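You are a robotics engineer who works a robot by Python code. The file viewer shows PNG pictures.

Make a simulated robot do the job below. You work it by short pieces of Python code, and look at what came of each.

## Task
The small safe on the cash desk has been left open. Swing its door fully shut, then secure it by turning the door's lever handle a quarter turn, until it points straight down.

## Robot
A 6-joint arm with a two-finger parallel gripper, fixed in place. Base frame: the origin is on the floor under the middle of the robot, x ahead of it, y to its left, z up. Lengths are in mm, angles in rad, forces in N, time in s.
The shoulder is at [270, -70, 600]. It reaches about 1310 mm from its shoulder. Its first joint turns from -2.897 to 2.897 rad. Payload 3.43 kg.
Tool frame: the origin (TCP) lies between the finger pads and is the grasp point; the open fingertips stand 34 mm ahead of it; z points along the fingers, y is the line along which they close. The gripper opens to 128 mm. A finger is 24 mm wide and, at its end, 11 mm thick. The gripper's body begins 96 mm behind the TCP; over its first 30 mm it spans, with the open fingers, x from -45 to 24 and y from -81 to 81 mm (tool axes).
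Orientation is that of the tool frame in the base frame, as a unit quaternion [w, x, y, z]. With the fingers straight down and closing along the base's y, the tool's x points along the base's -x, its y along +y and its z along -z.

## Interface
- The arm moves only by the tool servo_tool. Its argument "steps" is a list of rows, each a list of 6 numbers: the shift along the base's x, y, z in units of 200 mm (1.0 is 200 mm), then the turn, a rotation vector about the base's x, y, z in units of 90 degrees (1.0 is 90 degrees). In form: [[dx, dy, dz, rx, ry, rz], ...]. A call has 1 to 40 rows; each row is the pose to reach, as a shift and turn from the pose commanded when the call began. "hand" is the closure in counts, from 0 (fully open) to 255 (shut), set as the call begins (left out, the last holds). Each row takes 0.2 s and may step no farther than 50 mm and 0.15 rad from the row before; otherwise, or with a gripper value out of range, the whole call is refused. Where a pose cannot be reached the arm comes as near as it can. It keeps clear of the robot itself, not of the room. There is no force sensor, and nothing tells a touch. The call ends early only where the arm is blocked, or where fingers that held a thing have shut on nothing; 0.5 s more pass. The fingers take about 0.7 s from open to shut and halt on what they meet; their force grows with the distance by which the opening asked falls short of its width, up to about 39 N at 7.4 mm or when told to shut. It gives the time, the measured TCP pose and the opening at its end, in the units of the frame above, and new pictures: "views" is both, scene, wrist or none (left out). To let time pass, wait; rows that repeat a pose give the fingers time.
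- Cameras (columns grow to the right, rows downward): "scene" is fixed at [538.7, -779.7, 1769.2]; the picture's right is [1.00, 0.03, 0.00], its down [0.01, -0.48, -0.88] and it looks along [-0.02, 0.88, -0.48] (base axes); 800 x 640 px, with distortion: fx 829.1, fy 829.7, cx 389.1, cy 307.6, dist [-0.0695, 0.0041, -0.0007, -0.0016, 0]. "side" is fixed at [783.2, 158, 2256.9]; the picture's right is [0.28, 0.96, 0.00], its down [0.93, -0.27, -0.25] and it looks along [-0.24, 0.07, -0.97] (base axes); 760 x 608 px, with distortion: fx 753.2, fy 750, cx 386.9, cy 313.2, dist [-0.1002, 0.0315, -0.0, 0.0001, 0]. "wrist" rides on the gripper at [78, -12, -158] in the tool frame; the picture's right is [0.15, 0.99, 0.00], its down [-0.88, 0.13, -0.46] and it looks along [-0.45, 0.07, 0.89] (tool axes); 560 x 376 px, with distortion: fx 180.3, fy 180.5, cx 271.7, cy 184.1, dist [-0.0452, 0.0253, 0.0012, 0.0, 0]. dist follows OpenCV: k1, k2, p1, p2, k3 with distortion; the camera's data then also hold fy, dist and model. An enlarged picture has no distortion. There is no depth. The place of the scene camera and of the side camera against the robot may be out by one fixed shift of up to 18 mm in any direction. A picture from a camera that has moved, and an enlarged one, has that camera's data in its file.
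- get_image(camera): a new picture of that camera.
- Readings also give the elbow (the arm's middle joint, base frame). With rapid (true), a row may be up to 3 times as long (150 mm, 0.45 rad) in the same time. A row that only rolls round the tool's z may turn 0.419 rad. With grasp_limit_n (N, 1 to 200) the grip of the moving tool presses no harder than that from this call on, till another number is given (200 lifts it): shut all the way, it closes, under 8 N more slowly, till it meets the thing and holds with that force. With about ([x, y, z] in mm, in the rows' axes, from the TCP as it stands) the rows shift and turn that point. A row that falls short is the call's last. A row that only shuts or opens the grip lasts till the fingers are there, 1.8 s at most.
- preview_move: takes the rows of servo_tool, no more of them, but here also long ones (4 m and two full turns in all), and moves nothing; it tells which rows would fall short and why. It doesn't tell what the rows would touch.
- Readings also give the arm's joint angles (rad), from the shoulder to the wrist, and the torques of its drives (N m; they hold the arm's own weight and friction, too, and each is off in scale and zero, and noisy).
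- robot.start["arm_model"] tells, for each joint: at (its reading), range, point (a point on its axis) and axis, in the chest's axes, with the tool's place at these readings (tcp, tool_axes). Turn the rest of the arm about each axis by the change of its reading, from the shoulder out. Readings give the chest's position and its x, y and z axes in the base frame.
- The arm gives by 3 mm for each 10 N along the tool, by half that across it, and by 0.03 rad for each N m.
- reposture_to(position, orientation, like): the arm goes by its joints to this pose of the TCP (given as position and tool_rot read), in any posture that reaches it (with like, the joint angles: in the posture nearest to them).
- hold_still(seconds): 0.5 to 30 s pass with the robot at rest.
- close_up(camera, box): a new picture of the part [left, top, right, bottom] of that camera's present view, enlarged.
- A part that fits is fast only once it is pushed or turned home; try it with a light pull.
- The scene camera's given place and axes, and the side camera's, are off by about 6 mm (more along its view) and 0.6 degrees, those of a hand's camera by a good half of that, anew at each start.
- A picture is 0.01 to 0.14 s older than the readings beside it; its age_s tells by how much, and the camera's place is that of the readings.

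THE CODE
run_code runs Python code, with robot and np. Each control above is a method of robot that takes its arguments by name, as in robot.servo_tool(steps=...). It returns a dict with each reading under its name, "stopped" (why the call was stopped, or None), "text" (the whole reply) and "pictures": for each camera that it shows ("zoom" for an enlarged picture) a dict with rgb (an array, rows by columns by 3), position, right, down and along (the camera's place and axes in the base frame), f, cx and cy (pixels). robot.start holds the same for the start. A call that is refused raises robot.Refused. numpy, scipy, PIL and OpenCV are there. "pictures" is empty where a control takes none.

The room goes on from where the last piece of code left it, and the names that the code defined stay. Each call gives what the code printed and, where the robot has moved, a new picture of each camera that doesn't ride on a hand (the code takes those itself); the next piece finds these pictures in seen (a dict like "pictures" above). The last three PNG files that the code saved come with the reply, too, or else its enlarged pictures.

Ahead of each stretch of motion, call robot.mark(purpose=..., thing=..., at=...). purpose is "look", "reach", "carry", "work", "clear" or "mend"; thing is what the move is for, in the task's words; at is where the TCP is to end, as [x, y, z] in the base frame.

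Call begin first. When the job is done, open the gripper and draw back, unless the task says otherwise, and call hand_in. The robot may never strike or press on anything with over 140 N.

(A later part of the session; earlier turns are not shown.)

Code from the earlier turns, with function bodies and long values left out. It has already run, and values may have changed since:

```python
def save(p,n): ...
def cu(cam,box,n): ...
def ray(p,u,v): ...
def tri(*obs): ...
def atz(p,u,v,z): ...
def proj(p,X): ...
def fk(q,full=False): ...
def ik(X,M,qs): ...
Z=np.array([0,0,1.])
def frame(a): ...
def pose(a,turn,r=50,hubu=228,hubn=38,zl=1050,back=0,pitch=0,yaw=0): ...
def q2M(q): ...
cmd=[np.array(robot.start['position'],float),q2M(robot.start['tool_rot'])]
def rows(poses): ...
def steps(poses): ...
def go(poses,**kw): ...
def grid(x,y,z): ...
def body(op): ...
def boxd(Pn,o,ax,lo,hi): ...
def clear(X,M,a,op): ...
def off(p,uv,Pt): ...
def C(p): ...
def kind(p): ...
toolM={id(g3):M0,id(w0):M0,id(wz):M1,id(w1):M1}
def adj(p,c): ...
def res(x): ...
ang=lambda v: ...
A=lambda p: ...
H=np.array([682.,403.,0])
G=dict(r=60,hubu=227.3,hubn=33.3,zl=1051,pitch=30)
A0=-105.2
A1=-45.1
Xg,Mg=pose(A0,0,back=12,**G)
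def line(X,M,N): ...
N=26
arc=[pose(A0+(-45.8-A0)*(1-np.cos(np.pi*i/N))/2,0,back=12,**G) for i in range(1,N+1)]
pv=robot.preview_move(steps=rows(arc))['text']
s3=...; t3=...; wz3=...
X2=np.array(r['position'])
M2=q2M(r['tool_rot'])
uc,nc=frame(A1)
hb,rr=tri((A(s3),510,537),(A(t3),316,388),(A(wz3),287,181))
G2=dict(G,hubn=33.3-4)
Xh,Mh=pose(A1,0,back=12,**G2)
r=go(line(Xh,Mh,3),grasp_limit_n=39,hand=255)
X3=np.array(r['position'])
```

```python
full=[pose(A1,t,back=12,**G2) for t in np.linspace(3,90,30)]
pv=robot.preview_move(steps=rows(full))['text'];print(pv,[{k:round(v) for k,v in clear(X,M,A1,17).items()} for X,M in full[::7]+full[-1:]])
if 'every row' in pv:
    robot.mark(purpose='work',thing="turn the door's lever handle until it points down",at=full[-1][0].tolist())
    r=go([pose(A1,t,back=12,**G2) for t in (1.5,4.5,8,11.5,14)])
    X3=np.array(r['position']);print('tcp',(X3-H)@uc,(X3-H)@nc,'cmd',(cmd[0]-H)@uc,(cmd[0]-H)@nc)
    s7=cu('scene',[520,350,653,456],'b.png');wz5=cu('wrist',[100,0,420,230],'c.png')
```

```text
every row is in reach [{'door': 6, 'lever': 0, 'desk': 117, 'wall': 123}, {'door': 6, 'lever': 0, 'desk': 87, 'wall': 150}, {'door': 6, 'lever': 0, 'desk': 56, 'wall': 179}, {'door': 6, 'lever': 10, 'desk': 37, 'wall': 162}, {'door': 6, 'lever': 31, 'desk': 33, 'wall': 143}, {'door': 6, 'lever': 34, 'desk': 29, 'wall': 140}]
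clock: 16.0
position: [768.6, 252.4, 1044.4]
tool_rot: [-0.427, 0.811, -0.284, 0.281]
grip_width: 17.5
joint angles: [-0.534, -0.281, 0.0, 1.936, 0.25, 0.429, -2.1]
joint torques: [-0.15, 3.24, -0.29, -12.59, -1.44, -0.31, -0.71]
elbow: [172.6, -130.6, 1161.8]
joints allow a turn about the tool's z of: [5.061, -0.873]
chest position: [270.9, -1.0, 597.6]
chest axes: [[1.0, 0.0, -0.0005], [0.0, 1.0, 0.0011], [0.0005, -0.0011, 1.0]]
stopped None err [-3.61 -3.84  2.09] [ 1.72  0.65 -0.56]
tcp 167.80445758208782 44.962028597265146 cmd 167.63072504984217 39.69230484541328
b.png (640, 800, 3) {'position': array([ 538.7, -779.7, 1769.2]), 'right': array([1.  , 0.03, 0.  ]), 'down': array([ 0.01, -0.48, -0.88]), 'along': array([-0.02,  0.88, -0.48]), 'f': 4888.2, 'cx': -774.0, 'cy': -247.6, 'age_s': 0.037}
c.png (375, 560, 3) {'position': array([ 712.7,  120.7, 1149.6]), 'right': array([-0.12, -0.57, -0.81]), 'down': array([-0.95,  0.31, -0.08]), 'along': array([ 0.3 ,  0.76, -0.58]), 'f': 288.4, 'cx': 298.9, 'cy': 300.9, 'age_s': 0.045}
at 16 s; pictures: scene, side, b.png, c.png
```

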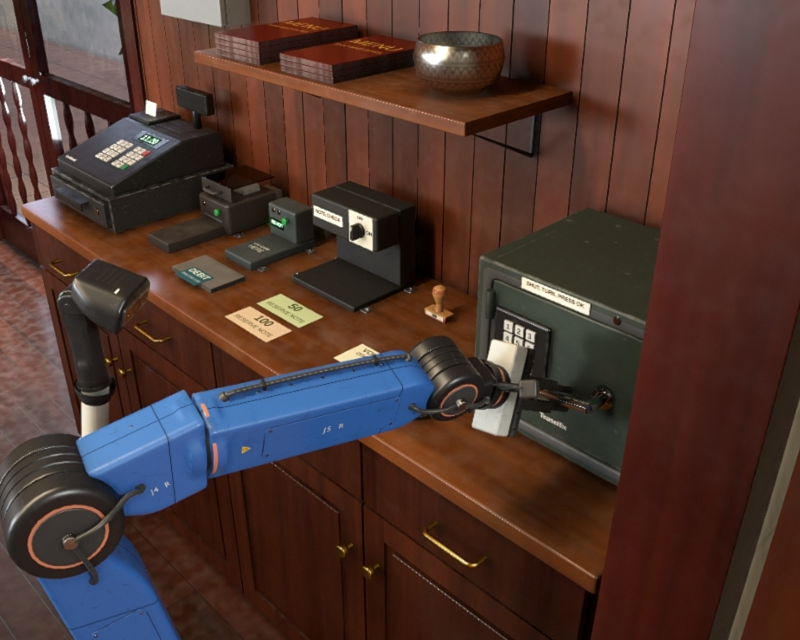

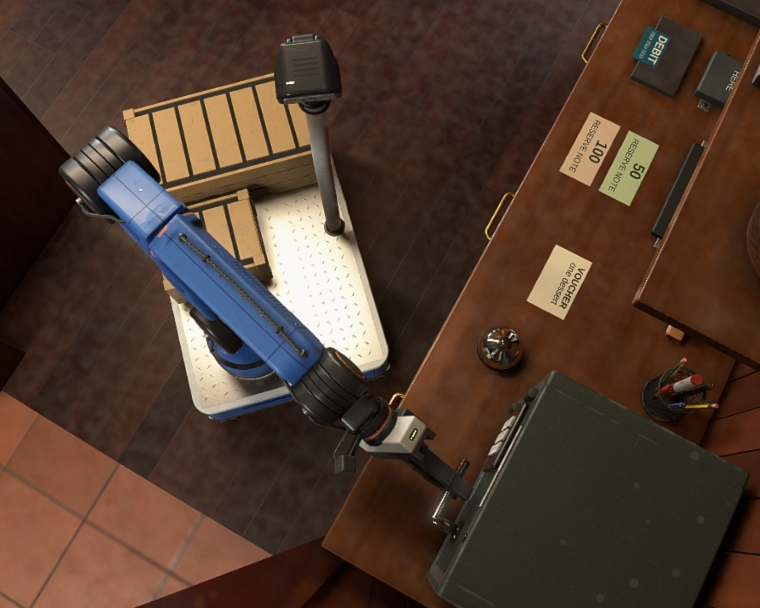

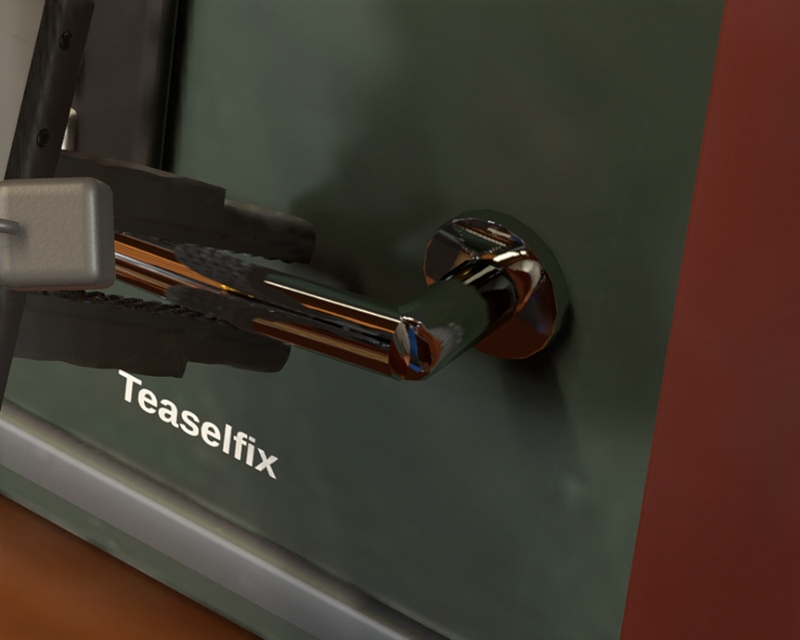

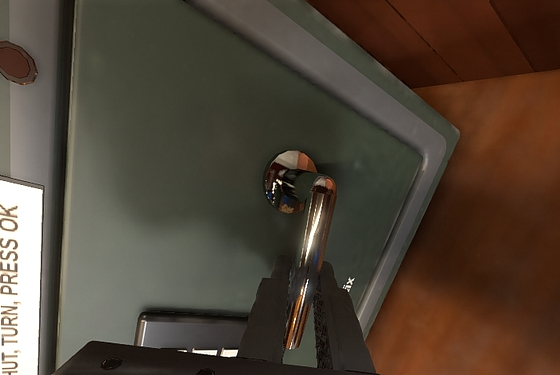

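```python
hubc=H+227.3*uc+1051*Z
def state(r):
    X=np.array(r['position']);M=q2M(r['tool_rot']);L=X+12*M[:,2]-hubc
    a=np.degrees(np.arctan2(-L[2],-L@uc));b=np.degrees(np.arctan2(M[2,0],M[:,0]@uc));print('lever angle by pos',a,'by rot',b,'r',np.hypot(L[2],L@uc),'n',L@nc);return a
state(r)
r=go([pose(A1,t,back=12,**G2) for t in (15.5,18.5,21.5,23)]);a=state(r)
if a>17 and r['grip_width']<19 and not r['stopped']:
    N=26
    r=go([pose(A1,23+67*(1-np.cos(np.pi*i/N))/2,back=12,**G2) for i in range(1,N+1)]);state(r)
t8=cu('side',[380,460,540,588],'a.png');s8=cu('scene',[480,290,705,500],'b.png');wz6=cu('wrist',[100,0,420,230],'c.png')
```

```text
lever angle by pos 11.976600667158696 by rot 12.317799449816958 r 59.403499773361816 n 34.50815397177647
clock: 17.2
position: [769.5, 250.9, 1034.5]
tool_rot: [-0.397, 0.816, -0.245, 0.341]
grip_width: 17.2
joint angles: [-0.578, -0.286, 0.0, 1.97, -0.023, 0.358, -1.967]
joint torques: [1.56, 2.76, -0.17, -11.42, -1.56, 0.01, -0.75]
elbow: [171.0, -133.1, 1161.7]
joints allow a turn about the tool's z of: [4.887, -1.047]
chest position: [271.0, -0.9, 597.5]
chest axes: [[1.0, 0.0, -0.0006], [0.0, 1.0, 0.0009], [0.0006, -0.0009, 1.0]]
stopped None err [-4.19 -3.86  1.42] [ 1.91  0.59 -0.55]
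lever angle by pos 21.548433048264894 by rot 21.229550478936453 r 59.69473184505932 n 34.92430416092796
clock: 22.6
position: [805.6, 218.5, 990.8]
tool_rot: [-0.103, 0.704, 0.081, 0.698]
grip_width: 17.3
joint angles: [-0.654, -0.237, 0.0, 2.262, -2.382, 0.59, -0.637]
joint torques: [4.92, -1.77, 0.09, -14.96, -0.23, 1.31, -0.91]
elbow: [195.5, -125.5, 1167.6]
joints allow a turn about the tool's z of: [3.665, -2.269]
chest position: [271.0, -0.6, 597.5]
chest axes: [[1.0, 0.0, -0.0006], [0.0, 1.0, 0.0004], [0.0006, -0.0004, 1.0]]
stopped None err [-4.49  0.27 -0.2 ] [1.7  0.71 0.05]
lever angle by pos 86.79292791078603 by rot 88.28868184512328 r 60.346879796255365 n 32.284263029828765
a.png (607, 760, 3) {'position': array([ 783.2,  158. , 2256.9]), 'right': array([0.28, 0.96, 0.  ]), 'down': array([ 0.93, -0.27, -0.25]), 'along': array([-0.24,  0.07, -0.97]), 'f': 3441.2, 'cx': 40.1, 'cy': -676.0, 'age_s': 0.018}
b.png (640, 800, 3) {'position': array([ 538.7, -779.7, 1769.2]), 'right': array([1.  , 0.03, 0.  ]), 'down': array([ 0.01, -0.48, -0.88]), 'along': array([-0.02,  0.88, -0.48]), 'f': 2489.3, 'cx': -218.9, 'cy': 53.0, 'age_s': 0.048}
c.png (375, 560, 3) {'position': array([ 649. ,  185.9, 1069. ]), 'right': array([ 0.26, -0.96,  0.12]), 'down': array([-0.42, -0.22, -0.88]), 'along': array([ 0.87,  0.18, -0.46]), 'f': 288.4, 'cx': 298.9, 'cy': 300.9, 'age_s': 0.023}
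at 23 s; pictures: scene, side, a.png, b.png, c.png
```

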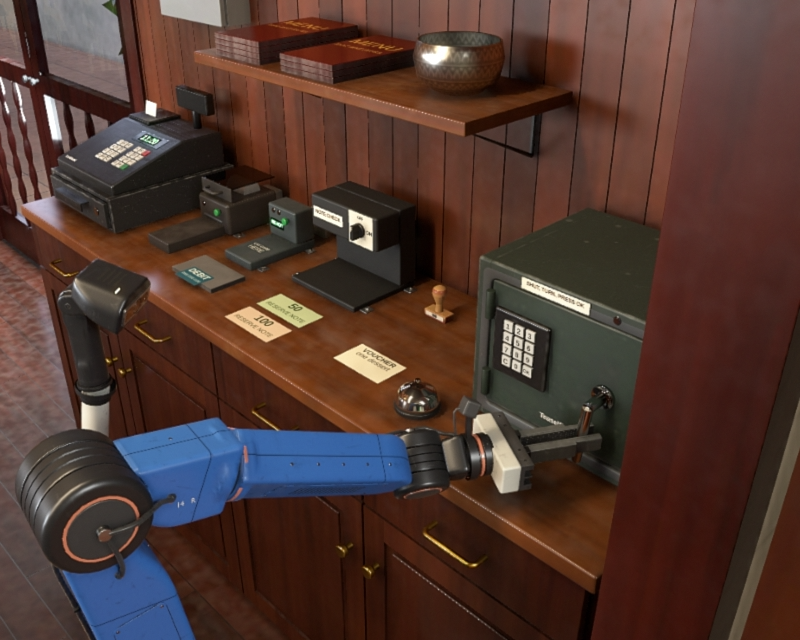

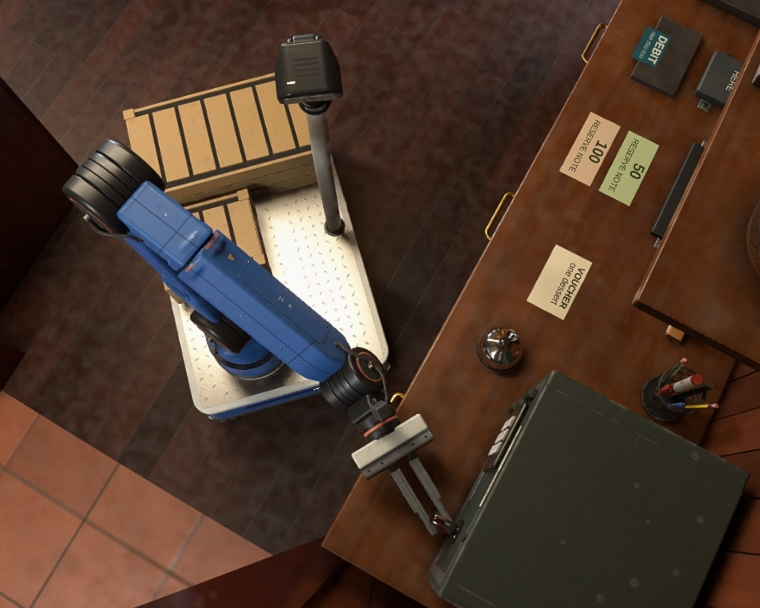

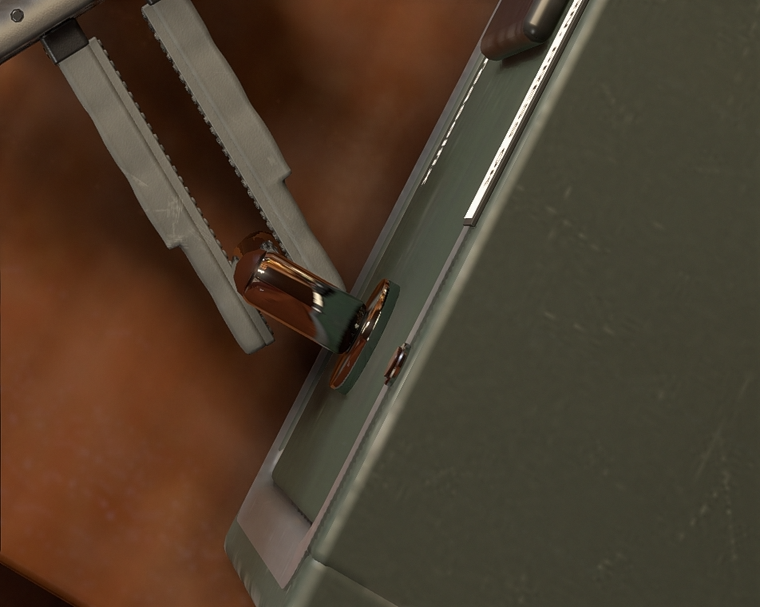

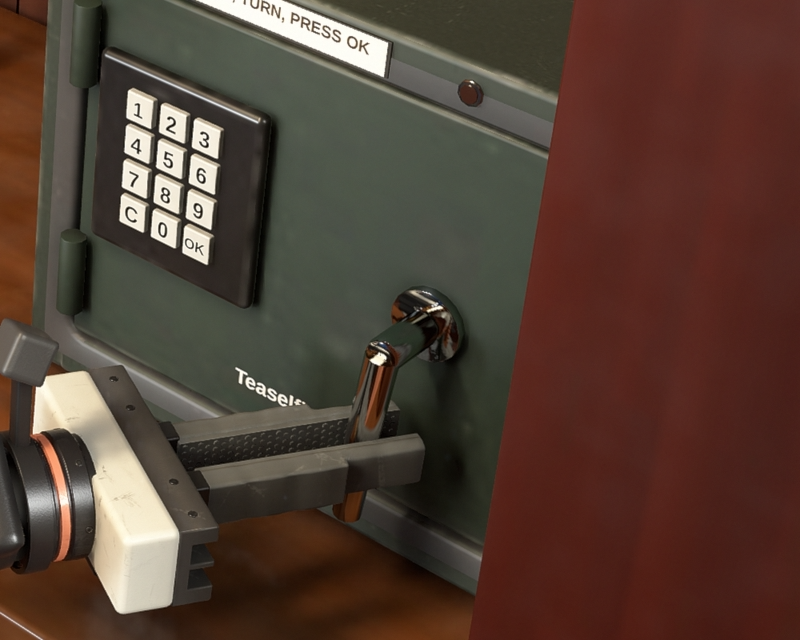

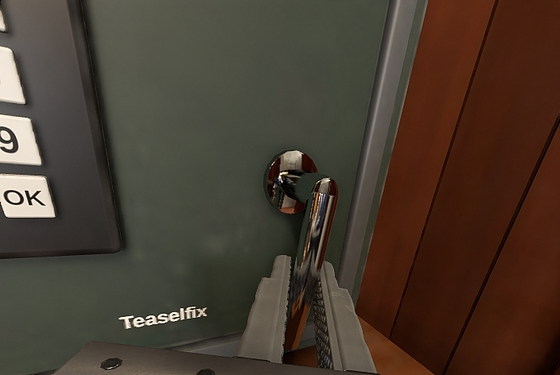

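```python
def onplane(p,u,v,nn):
    o,d=ray(A(p),u,v);X=o+d*(nn-(o-H)@nc)/(d@nc);return np.array([(X-H)@uc,X[2]])
top=onplane(s8,380,354,33);tip=onplane(s8,346,513,32);print(top,tip,np.degrees(np.arctan2(top[1]-tip[1],top[0]-tip[0])))
for t in (80,84,87,90):
    T=hubc+32*nc+107*(-np.cos(np.radians(t))*uc-np.sin(np.radians(t))*Z)
    print(t,proj(A(s8),T),proj(A(t8),T))
print(proj(A(s8),hubc+33*nc),proj(A(t8),hubc+33*nc))
s9=cu('scene',[525,370,658,476],'b.png');t9=cu('side',[410,495,473,545],'a.png')
```

```text
[ 223.79 1048.07] [216.18 943.76] 85.8270901636449
80 [[334.27 503.47]] [[278.3  228.54]]
84 [[346.03 511.63]] [[268.61 246.95]]
87 [[355.03 517.3 ]] [[261.35 260.87]]
90 [[364.16 522.57]] [[254.1  274.85]]
[[386.67 352.07]] [[269.44 278.05]]
b.png (640, 800, 3) {'position': array([ 538.7, -779.7, 1769.2]), 'right': array([1.  , 0.03, 0.  ]), 'down': array([ 0.01, -0.48, -0.88]), 'along': array([-0.02,  0.88, -0.48]), 'f': 4878.9, 'cx': -802.2, 'cy': -365.2, 'age_s': 0.048}
a.png (607, 760, 3) {'position': array([ 783.2,  158. , 2256.9]), 'right': array([0.28, 0.96, 0.  ]), 'down': array([ 0.93, -0.27, -0.25]), 'along': array([-0.24,  0.07, -0.97]), 'f': 8842.0, 'cx': -267.0, 'cy': -2155.6, 'age_s': 0.018}
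at 23 s; pictures: b.png, a.png
```

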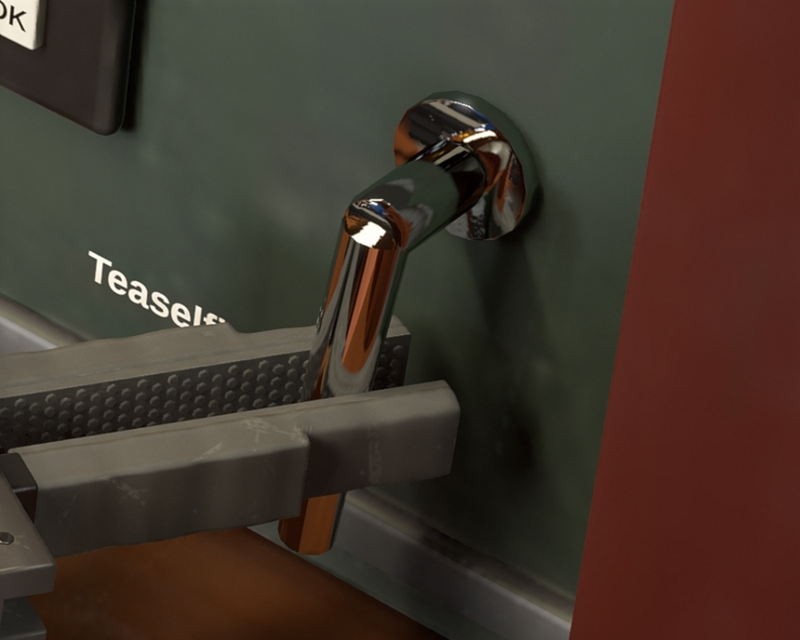

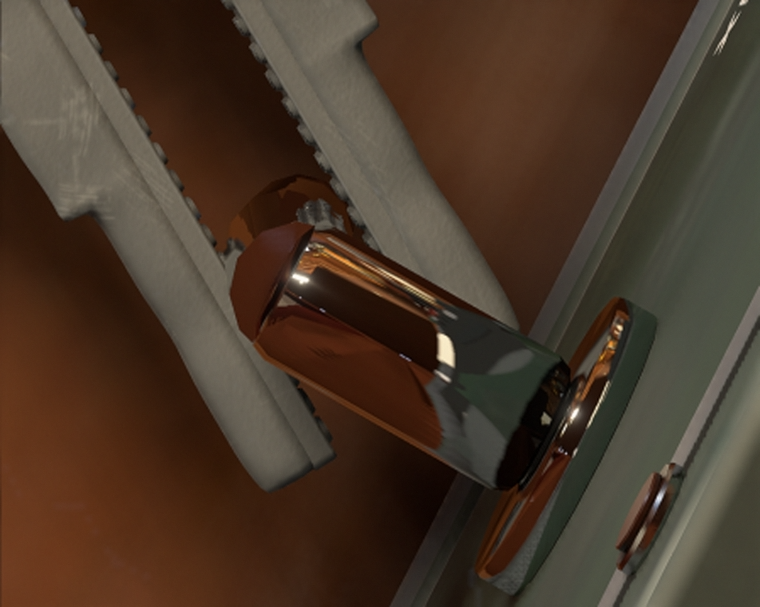

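```python
last=[pose(A1,t,back=12,**G2) for t in (91.5,93.5,94.6)]
robot.mark(purpose='work',thing="turn the door's lever handle until it points down",at=last[-1][0].tolist())
r=go(last);state(r)
s10=cu('scene',[525,370,658,476],'b.png');t10=cu('side',[410,495,473,545],'a.png')
```

```text
clock: 23.5
position: [808.4, 215.6, 990.1]
tool_rot: [-0.08, 0.685, 0.105, 0.716]
grip_width: 17.3
joint angles: [-0.639, -0.227, 0.0, 2.279, -2.475, 0.634, -0.623]
joint torques: [4.6, -2.41, -0.63, -16.7, -0.12, 1.16, -1.18]
elbow: [200.9, -121.5, 1168.1]
joints allow a turn about the tool's z of: [3.665, -2.269]
chest position: [271.0, -0.7, 597.5]
chest axes: [[1.0, 0.0, -0.0007], [0.0, 1.0, 0.0004], [0.0007, -0.0004, 1.0]]
stopped None err [-5.1   0.8  -0.61] [1.57 0.5  0.18]
lever angle by pos 90.59351683727192 by rot 93.1363039193729 r 60.4372471860511 n 32.34188054083387
b.png (640, 800, 3) {'position': array([ 538.7, -779.7, 1769.2]), 'right': array([1.  , 0.03, 0.  ]), 'down': array([ 0.01, -0.48, -0.88]), 'along': array([-0.02,  0.88, -0.48]), 'f': 4878.9, 'cx': -802.2, 'cy': -365.2, 'age_s': 0.045}
a.png (607, 760, 3) {'position': array([ 783.2,  158. , 2256.9]), 'right': array([0.28, 0.96, 0.  ]), 'down': array([ 0.93, -0.27, -0.25]), 'along': array([-0.24,  0.07, -0.97]), 'f': 8842.0, 'cx': -267.0, 'cy': -2155.6, 'age_s': 0.049}
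at 24 s; pictures: scene, side, b.png, a.png
```

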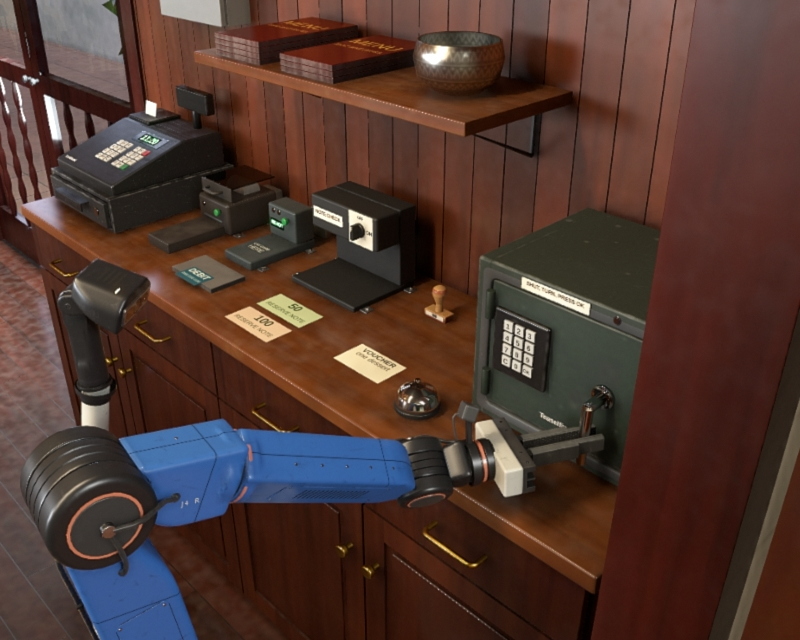

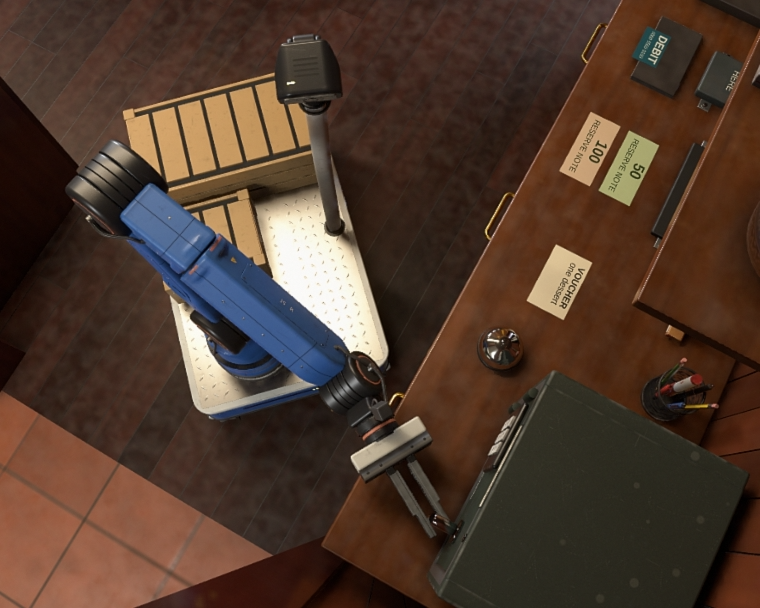

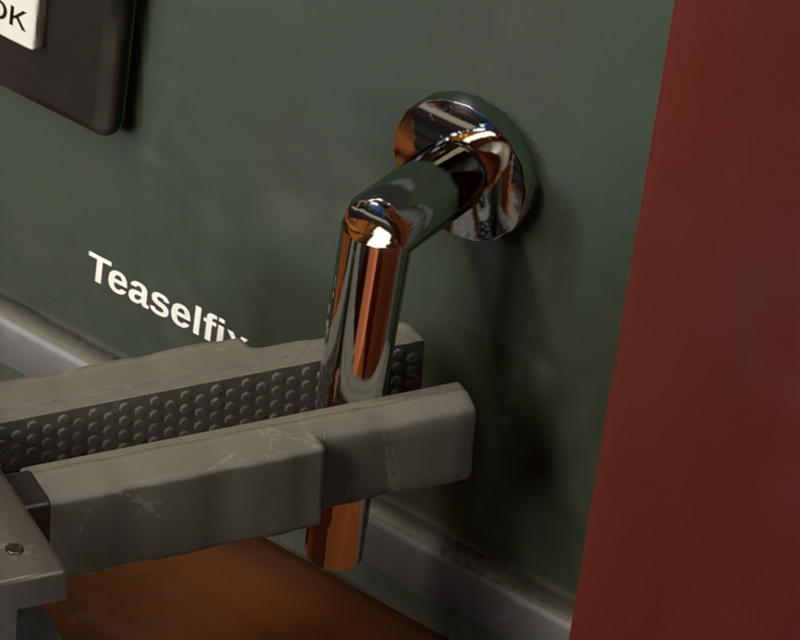

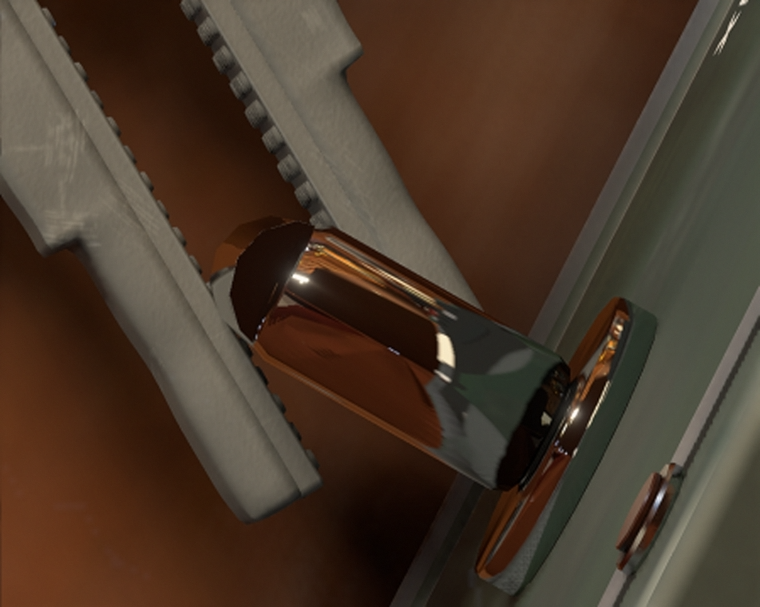

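```python
top=onplane(s10,375,232,33);tip=onplane(s10,334,555,32);la=np.degrees(np.arctan2(top[1]-tip[1],top[0]-tip[0]));print(top,tip,la)
if abs(la-90)<1.5:
    Xl,Ml=pose(A1,91.5,back=12,**dict(G,hubn=33.3+3))
    robot.mark(purpose='work',thing="check with a light pull that the safe's door is secured",at=Xl.tolist())
    r=go(line(Xl,Ml,3));state(r)
    s11=cu('scene',[525,370,658,476],'b.png');t11=cu('side',[410,495,473,545],'a.png')
```

```text
[ 225.01 1046.46] [225.36 942.94] 90.19780794225528
clock: 24.5
position: [808.0, 215.2, 989.9]
tool_rot: [-0.092, 0.694, 0.089, 0.708]
grip_width: 16.6
joint angles: [-0.644, -0.234, 0.0, 2.272, -2.429, 0.614, -0.621]
joint torques: [2.82, -9.34, -0.44, -14.74, -0.36, 1.28, -0.9]
elbow: [196.6, -123.9, 1167.5]
joints allow a turn about the tool's z of: [3.665, -2.269]
chest position: [271.5, -0.4, 597.4]
chest axes: [[1.0, 0.0, -0.0013], [0.0, 1.0, 0.0001], [0.0013, -0.0001, 1.0]]
stopped None err [ 1.75  3.03 -0.96] [ 1.45 -0.04 -0.17]
lever angle by pos 90.6580160859084 by rot 90.49876763608954 r 60.86178844234376 n 32.94145833850714
b.png (640, 800, 3) {'position': array([ 538.7, -779.7, 1769.2]), 'right': array([1.  , 0.03, 0.  ]), 'down': array([ 0.01, -0.48, -0.88]), 'along': array([-0.02,  0.88, -0.48]), 'f': 4878.9, 'cx': -802.2, 'cy': -365.2, 'age_s': 0.025}
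a.png (607, 760, 3) {'position': array([ 783.2,  158. , 2256.9]), 'right': array([0.28, 0.96, 0.  ]), 'down': array([ 0.93, -0.27, -0.25]), 'along': array([-0.24,  0.07, -0.97]), 'f': 8842.0, 'cx': -267.0, 'cy': -2155.6, 'age_s': 0.029}
at 24 s; pictures: scene, side, b.png, a.png
```

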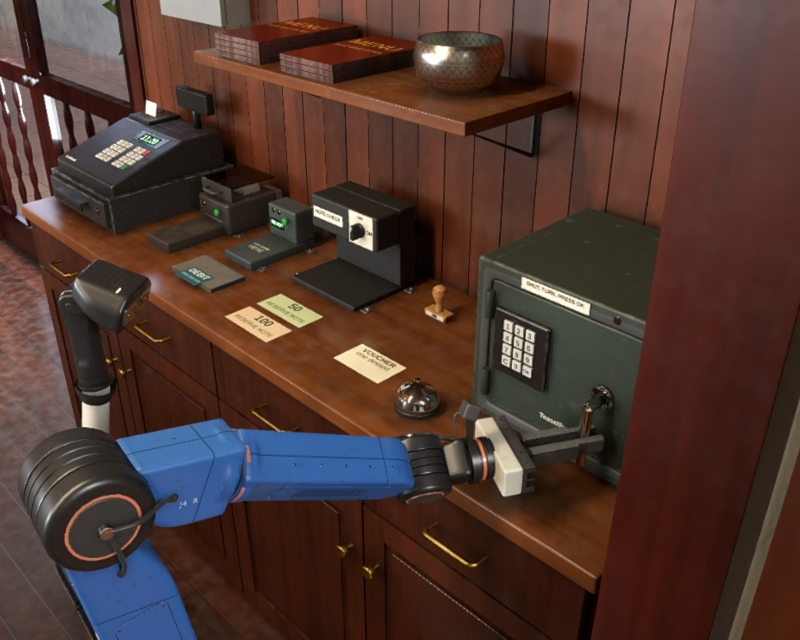

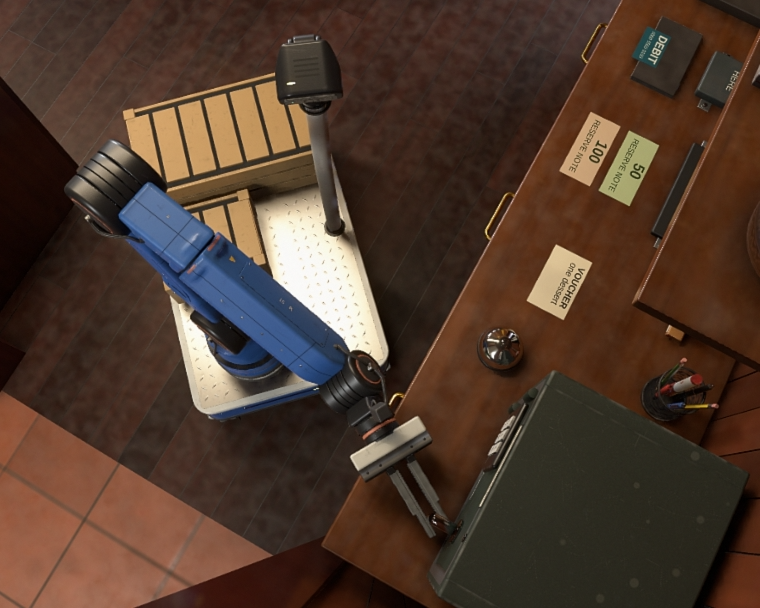

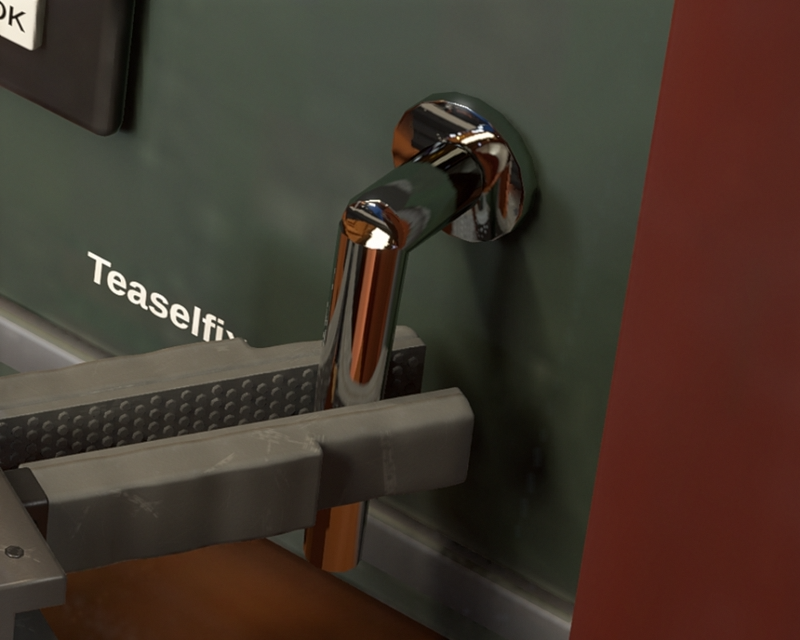

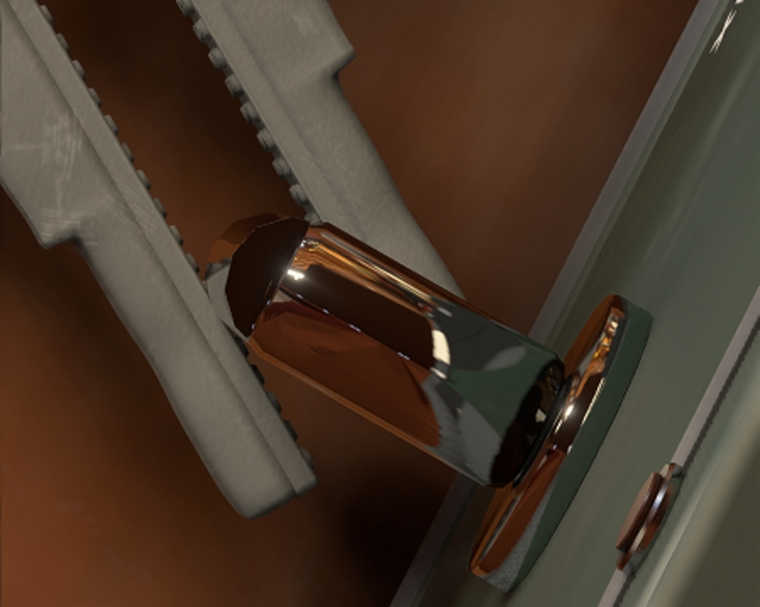

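```python
Xc,Mc=cmd[0].copy(),cmd[1].copy()
Xa=Xc-45*Mc[:,2]+3*Z;Xb=Xc-110*Mc[:,2]+30*nc+30*Z
pv=robot.preview_move(steps=rows([(Xa,Mc),(Xb,Mc)]))['text'];print(pv,clear(Xa,Mc,A1,128),clear(Xb,Mc,A1,128))
if 'every row' in pv:
    robot.mark(purpose='clear',thing="the door's lever handle",at=Xb.tolist())
    r=go([(Xc,Mc)],hand=178)
    r=go([(Xc+s*(Xa-Xc),Mc) for s in (.2,.55,1)])
    r=go([(Xa+s*(Xb-Xa),Mc) for s in (.25,.55,.8,.95,1)],hand=0)
    s12=cu('scene',[470,260,720,490],'a.png');s13=cu('scene',[525,370,658,476],'b.png');t12=cu('side',[400,500,526,601],'c.png')
```

```text
every row is in reach {'door': np.float64(24.718584287042038), 'lever': np.float64(33.89014213130935), 'desk': np.float64(32.61948074934219), 'wall': np.float64(113.33251173233639)} {'door': np.float64(111.01023553303055), 'lever': np.float64(62.78643295753619), 'desk': np.float64(72.39612186219713), 'wall': np.float64(146.57316487549946)}
clock: 25.4
position: [805.8, 212.4, 989.5]
tool_rot: [-0.084, 0.696, 0.098, 0.706]
grip_width: 38.5
joint angles: [-0.641, -0.237, 0.0, 2.274, -2.423, 0.604, -0.653]
joint torques: [0.49, -8.43, 0.04, -16.82, -0.39, 1.08, -0.12]
elbow: [195.6, -125.5, 1167.7]
joints allow a turn about the tool's z of: [3.665, -2.269]
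chest position: [271.3, -0.8, 597.4]
chest axes: [[1.0, -0.0001, -0.0012], [0.0001, 1.0, 0.0005], [0.0012, -0.0005, 1.0]]
stopped None err [-0.45  0.23 -1.36] [ 0.04  0.11 -0.11]
clock: 26.5
position: [761.2, 200.8, 990.2]
tool_rot: [-0.082, 0.696, 0.097, 0.706]
grip_width: 38.5
joint angles: [-0.695, -0.319, 0.0, 2.334, -2.328, 0.621, -0.74]
joint torques: [0.28, -4.46, -0.34, -17.42, -0.47, 0.96, -0.03]
elbow: [163.4, -159.4, 1158.4]
joints allow a turn about the tool's z of: [3.665, -2.269]
chest position: [271.3, -0.7, 597.4]
chest axes: [[1.0, 0.0001, -0.0012], [-0.0001, 1.0, 0.0006], [0.0012, -0.0006, 1.0]]
stopped None err [-1.56  0.2  -3.07] [-0.03  0.09 -0.35]
clock: 28.6
position: [678.1, 163.8, 1015.8]
tool_rot: [-0.086, 0.695, 0.1, 0.707]
grip_width: 127.8
joint angles: [-0.798, -0.513, 0.0, 2.396, -2.07, 0.62, -1.011]
joint torques: [-0.5, 3.7, -0.45, -17.82, -0.52, 0.91, -0.03]
elbow: [97.9, -243.6, 1124.4]
joints allow a turn about the tool's z of: [4.014, -1.92]
chest position: [271.2, -0.9, 597.4]
chest axes: [[1.0, 0.0, -0.0011], [0.0, 1.0, 0.0009], [0.0011, -0.0009, 1.0]]
stopped None err [-0.61  1.1  -3.62] [ 0.06 -0.05  0.22]
a.png (640, 800, 3) {'position': array([ 538.7, -779.7, 1769.2]), 'right': array([1.  , 0.03, 0.  ]), 'down': array([ 0.01, -0.48, -0.88]), 'along': array([-0.02,  0.88, -0.48]), 'f': 2272.8, 'cx': -172.7, 'cy': 131.7, 'age_s': 0.028}
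b.png (640, 800, 3) {'position': array([ 538.7, -779.7, 1769.2]), 'right': array([1.  , 0.03, 0.  ]), 'down': array([ 0.01, -0.48, -0.88]), 'along': array([-0.02,  0.88, -0.48]), 'f': 4878.9, 'cx': -802.2, 'cy': -365.2, 'age_s': 0.028}
c.png (607, 760, 3) {'position': array([ 783.2,  158. , 2256.9]), 'right': array([0.28, 0.96, 0.  ]), 'down': array([ 0.93, -0.27, -0.25]), 'along': array([-0.24,  0.07, -0.97]), 'f': 4330.3, 'cx': -64.8, 'cy': -1085.1, 'age_s': 0.032}
at 29 s; pictures: scene, side, a.png, b.png, c.png
```

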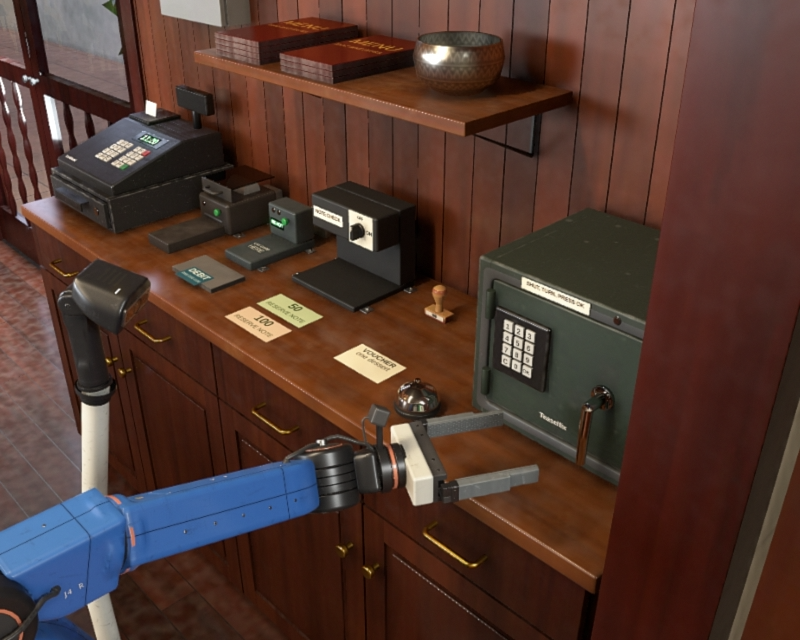

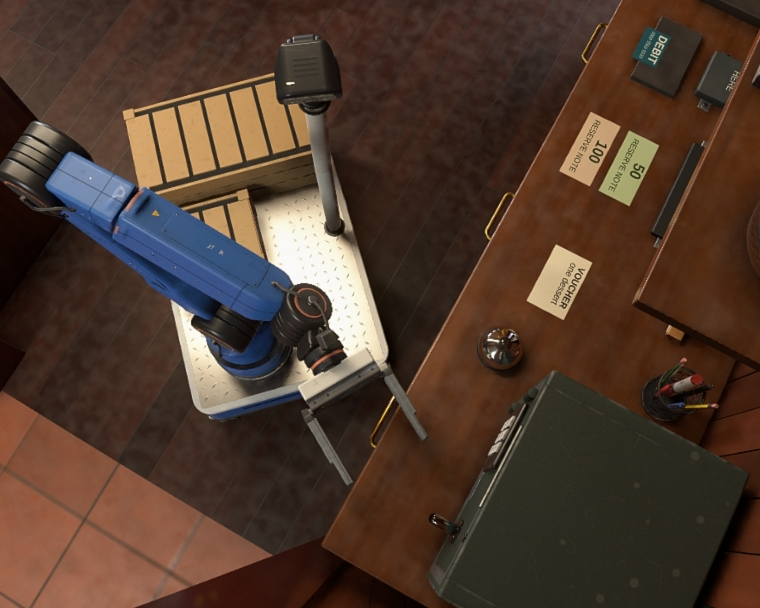

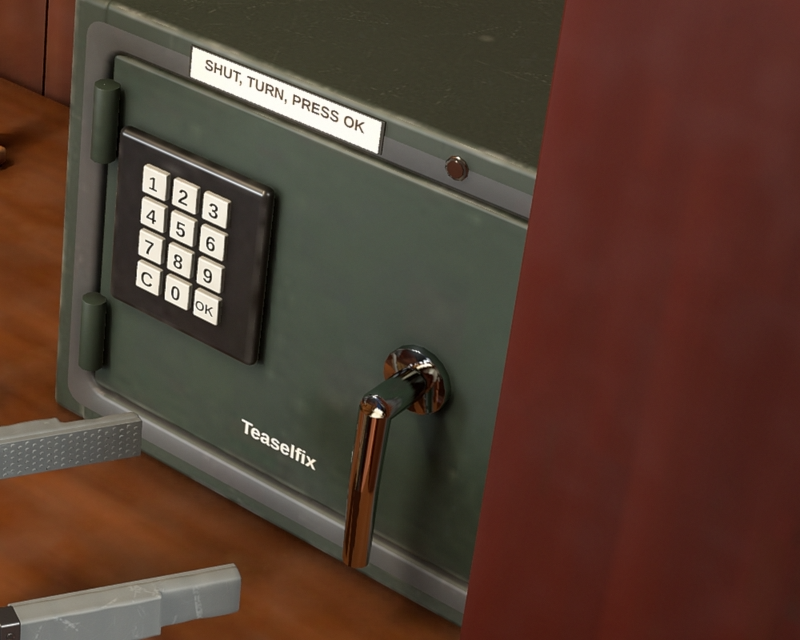

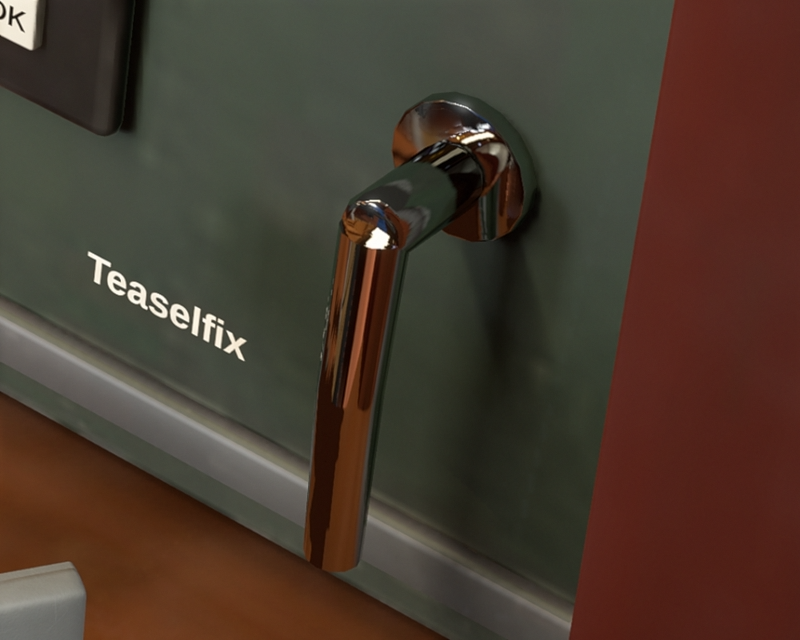

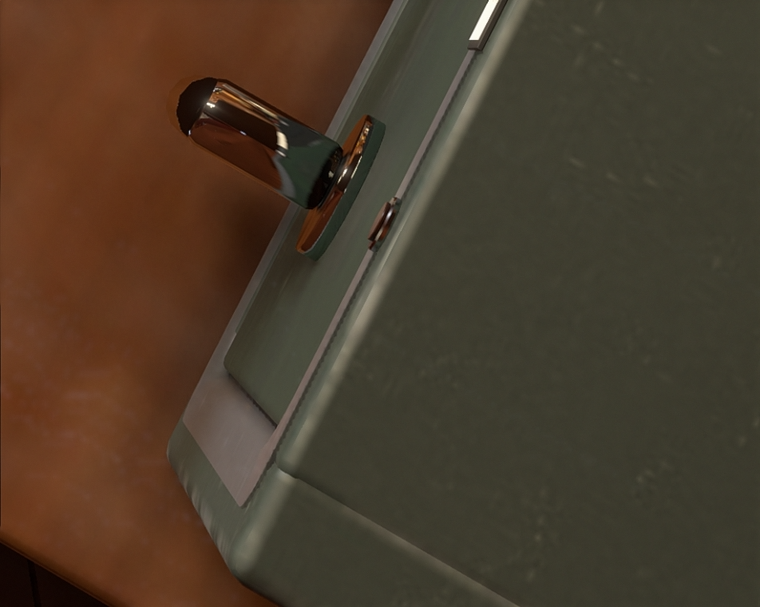

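Request:
hand_in()

```text
Handed in.
```

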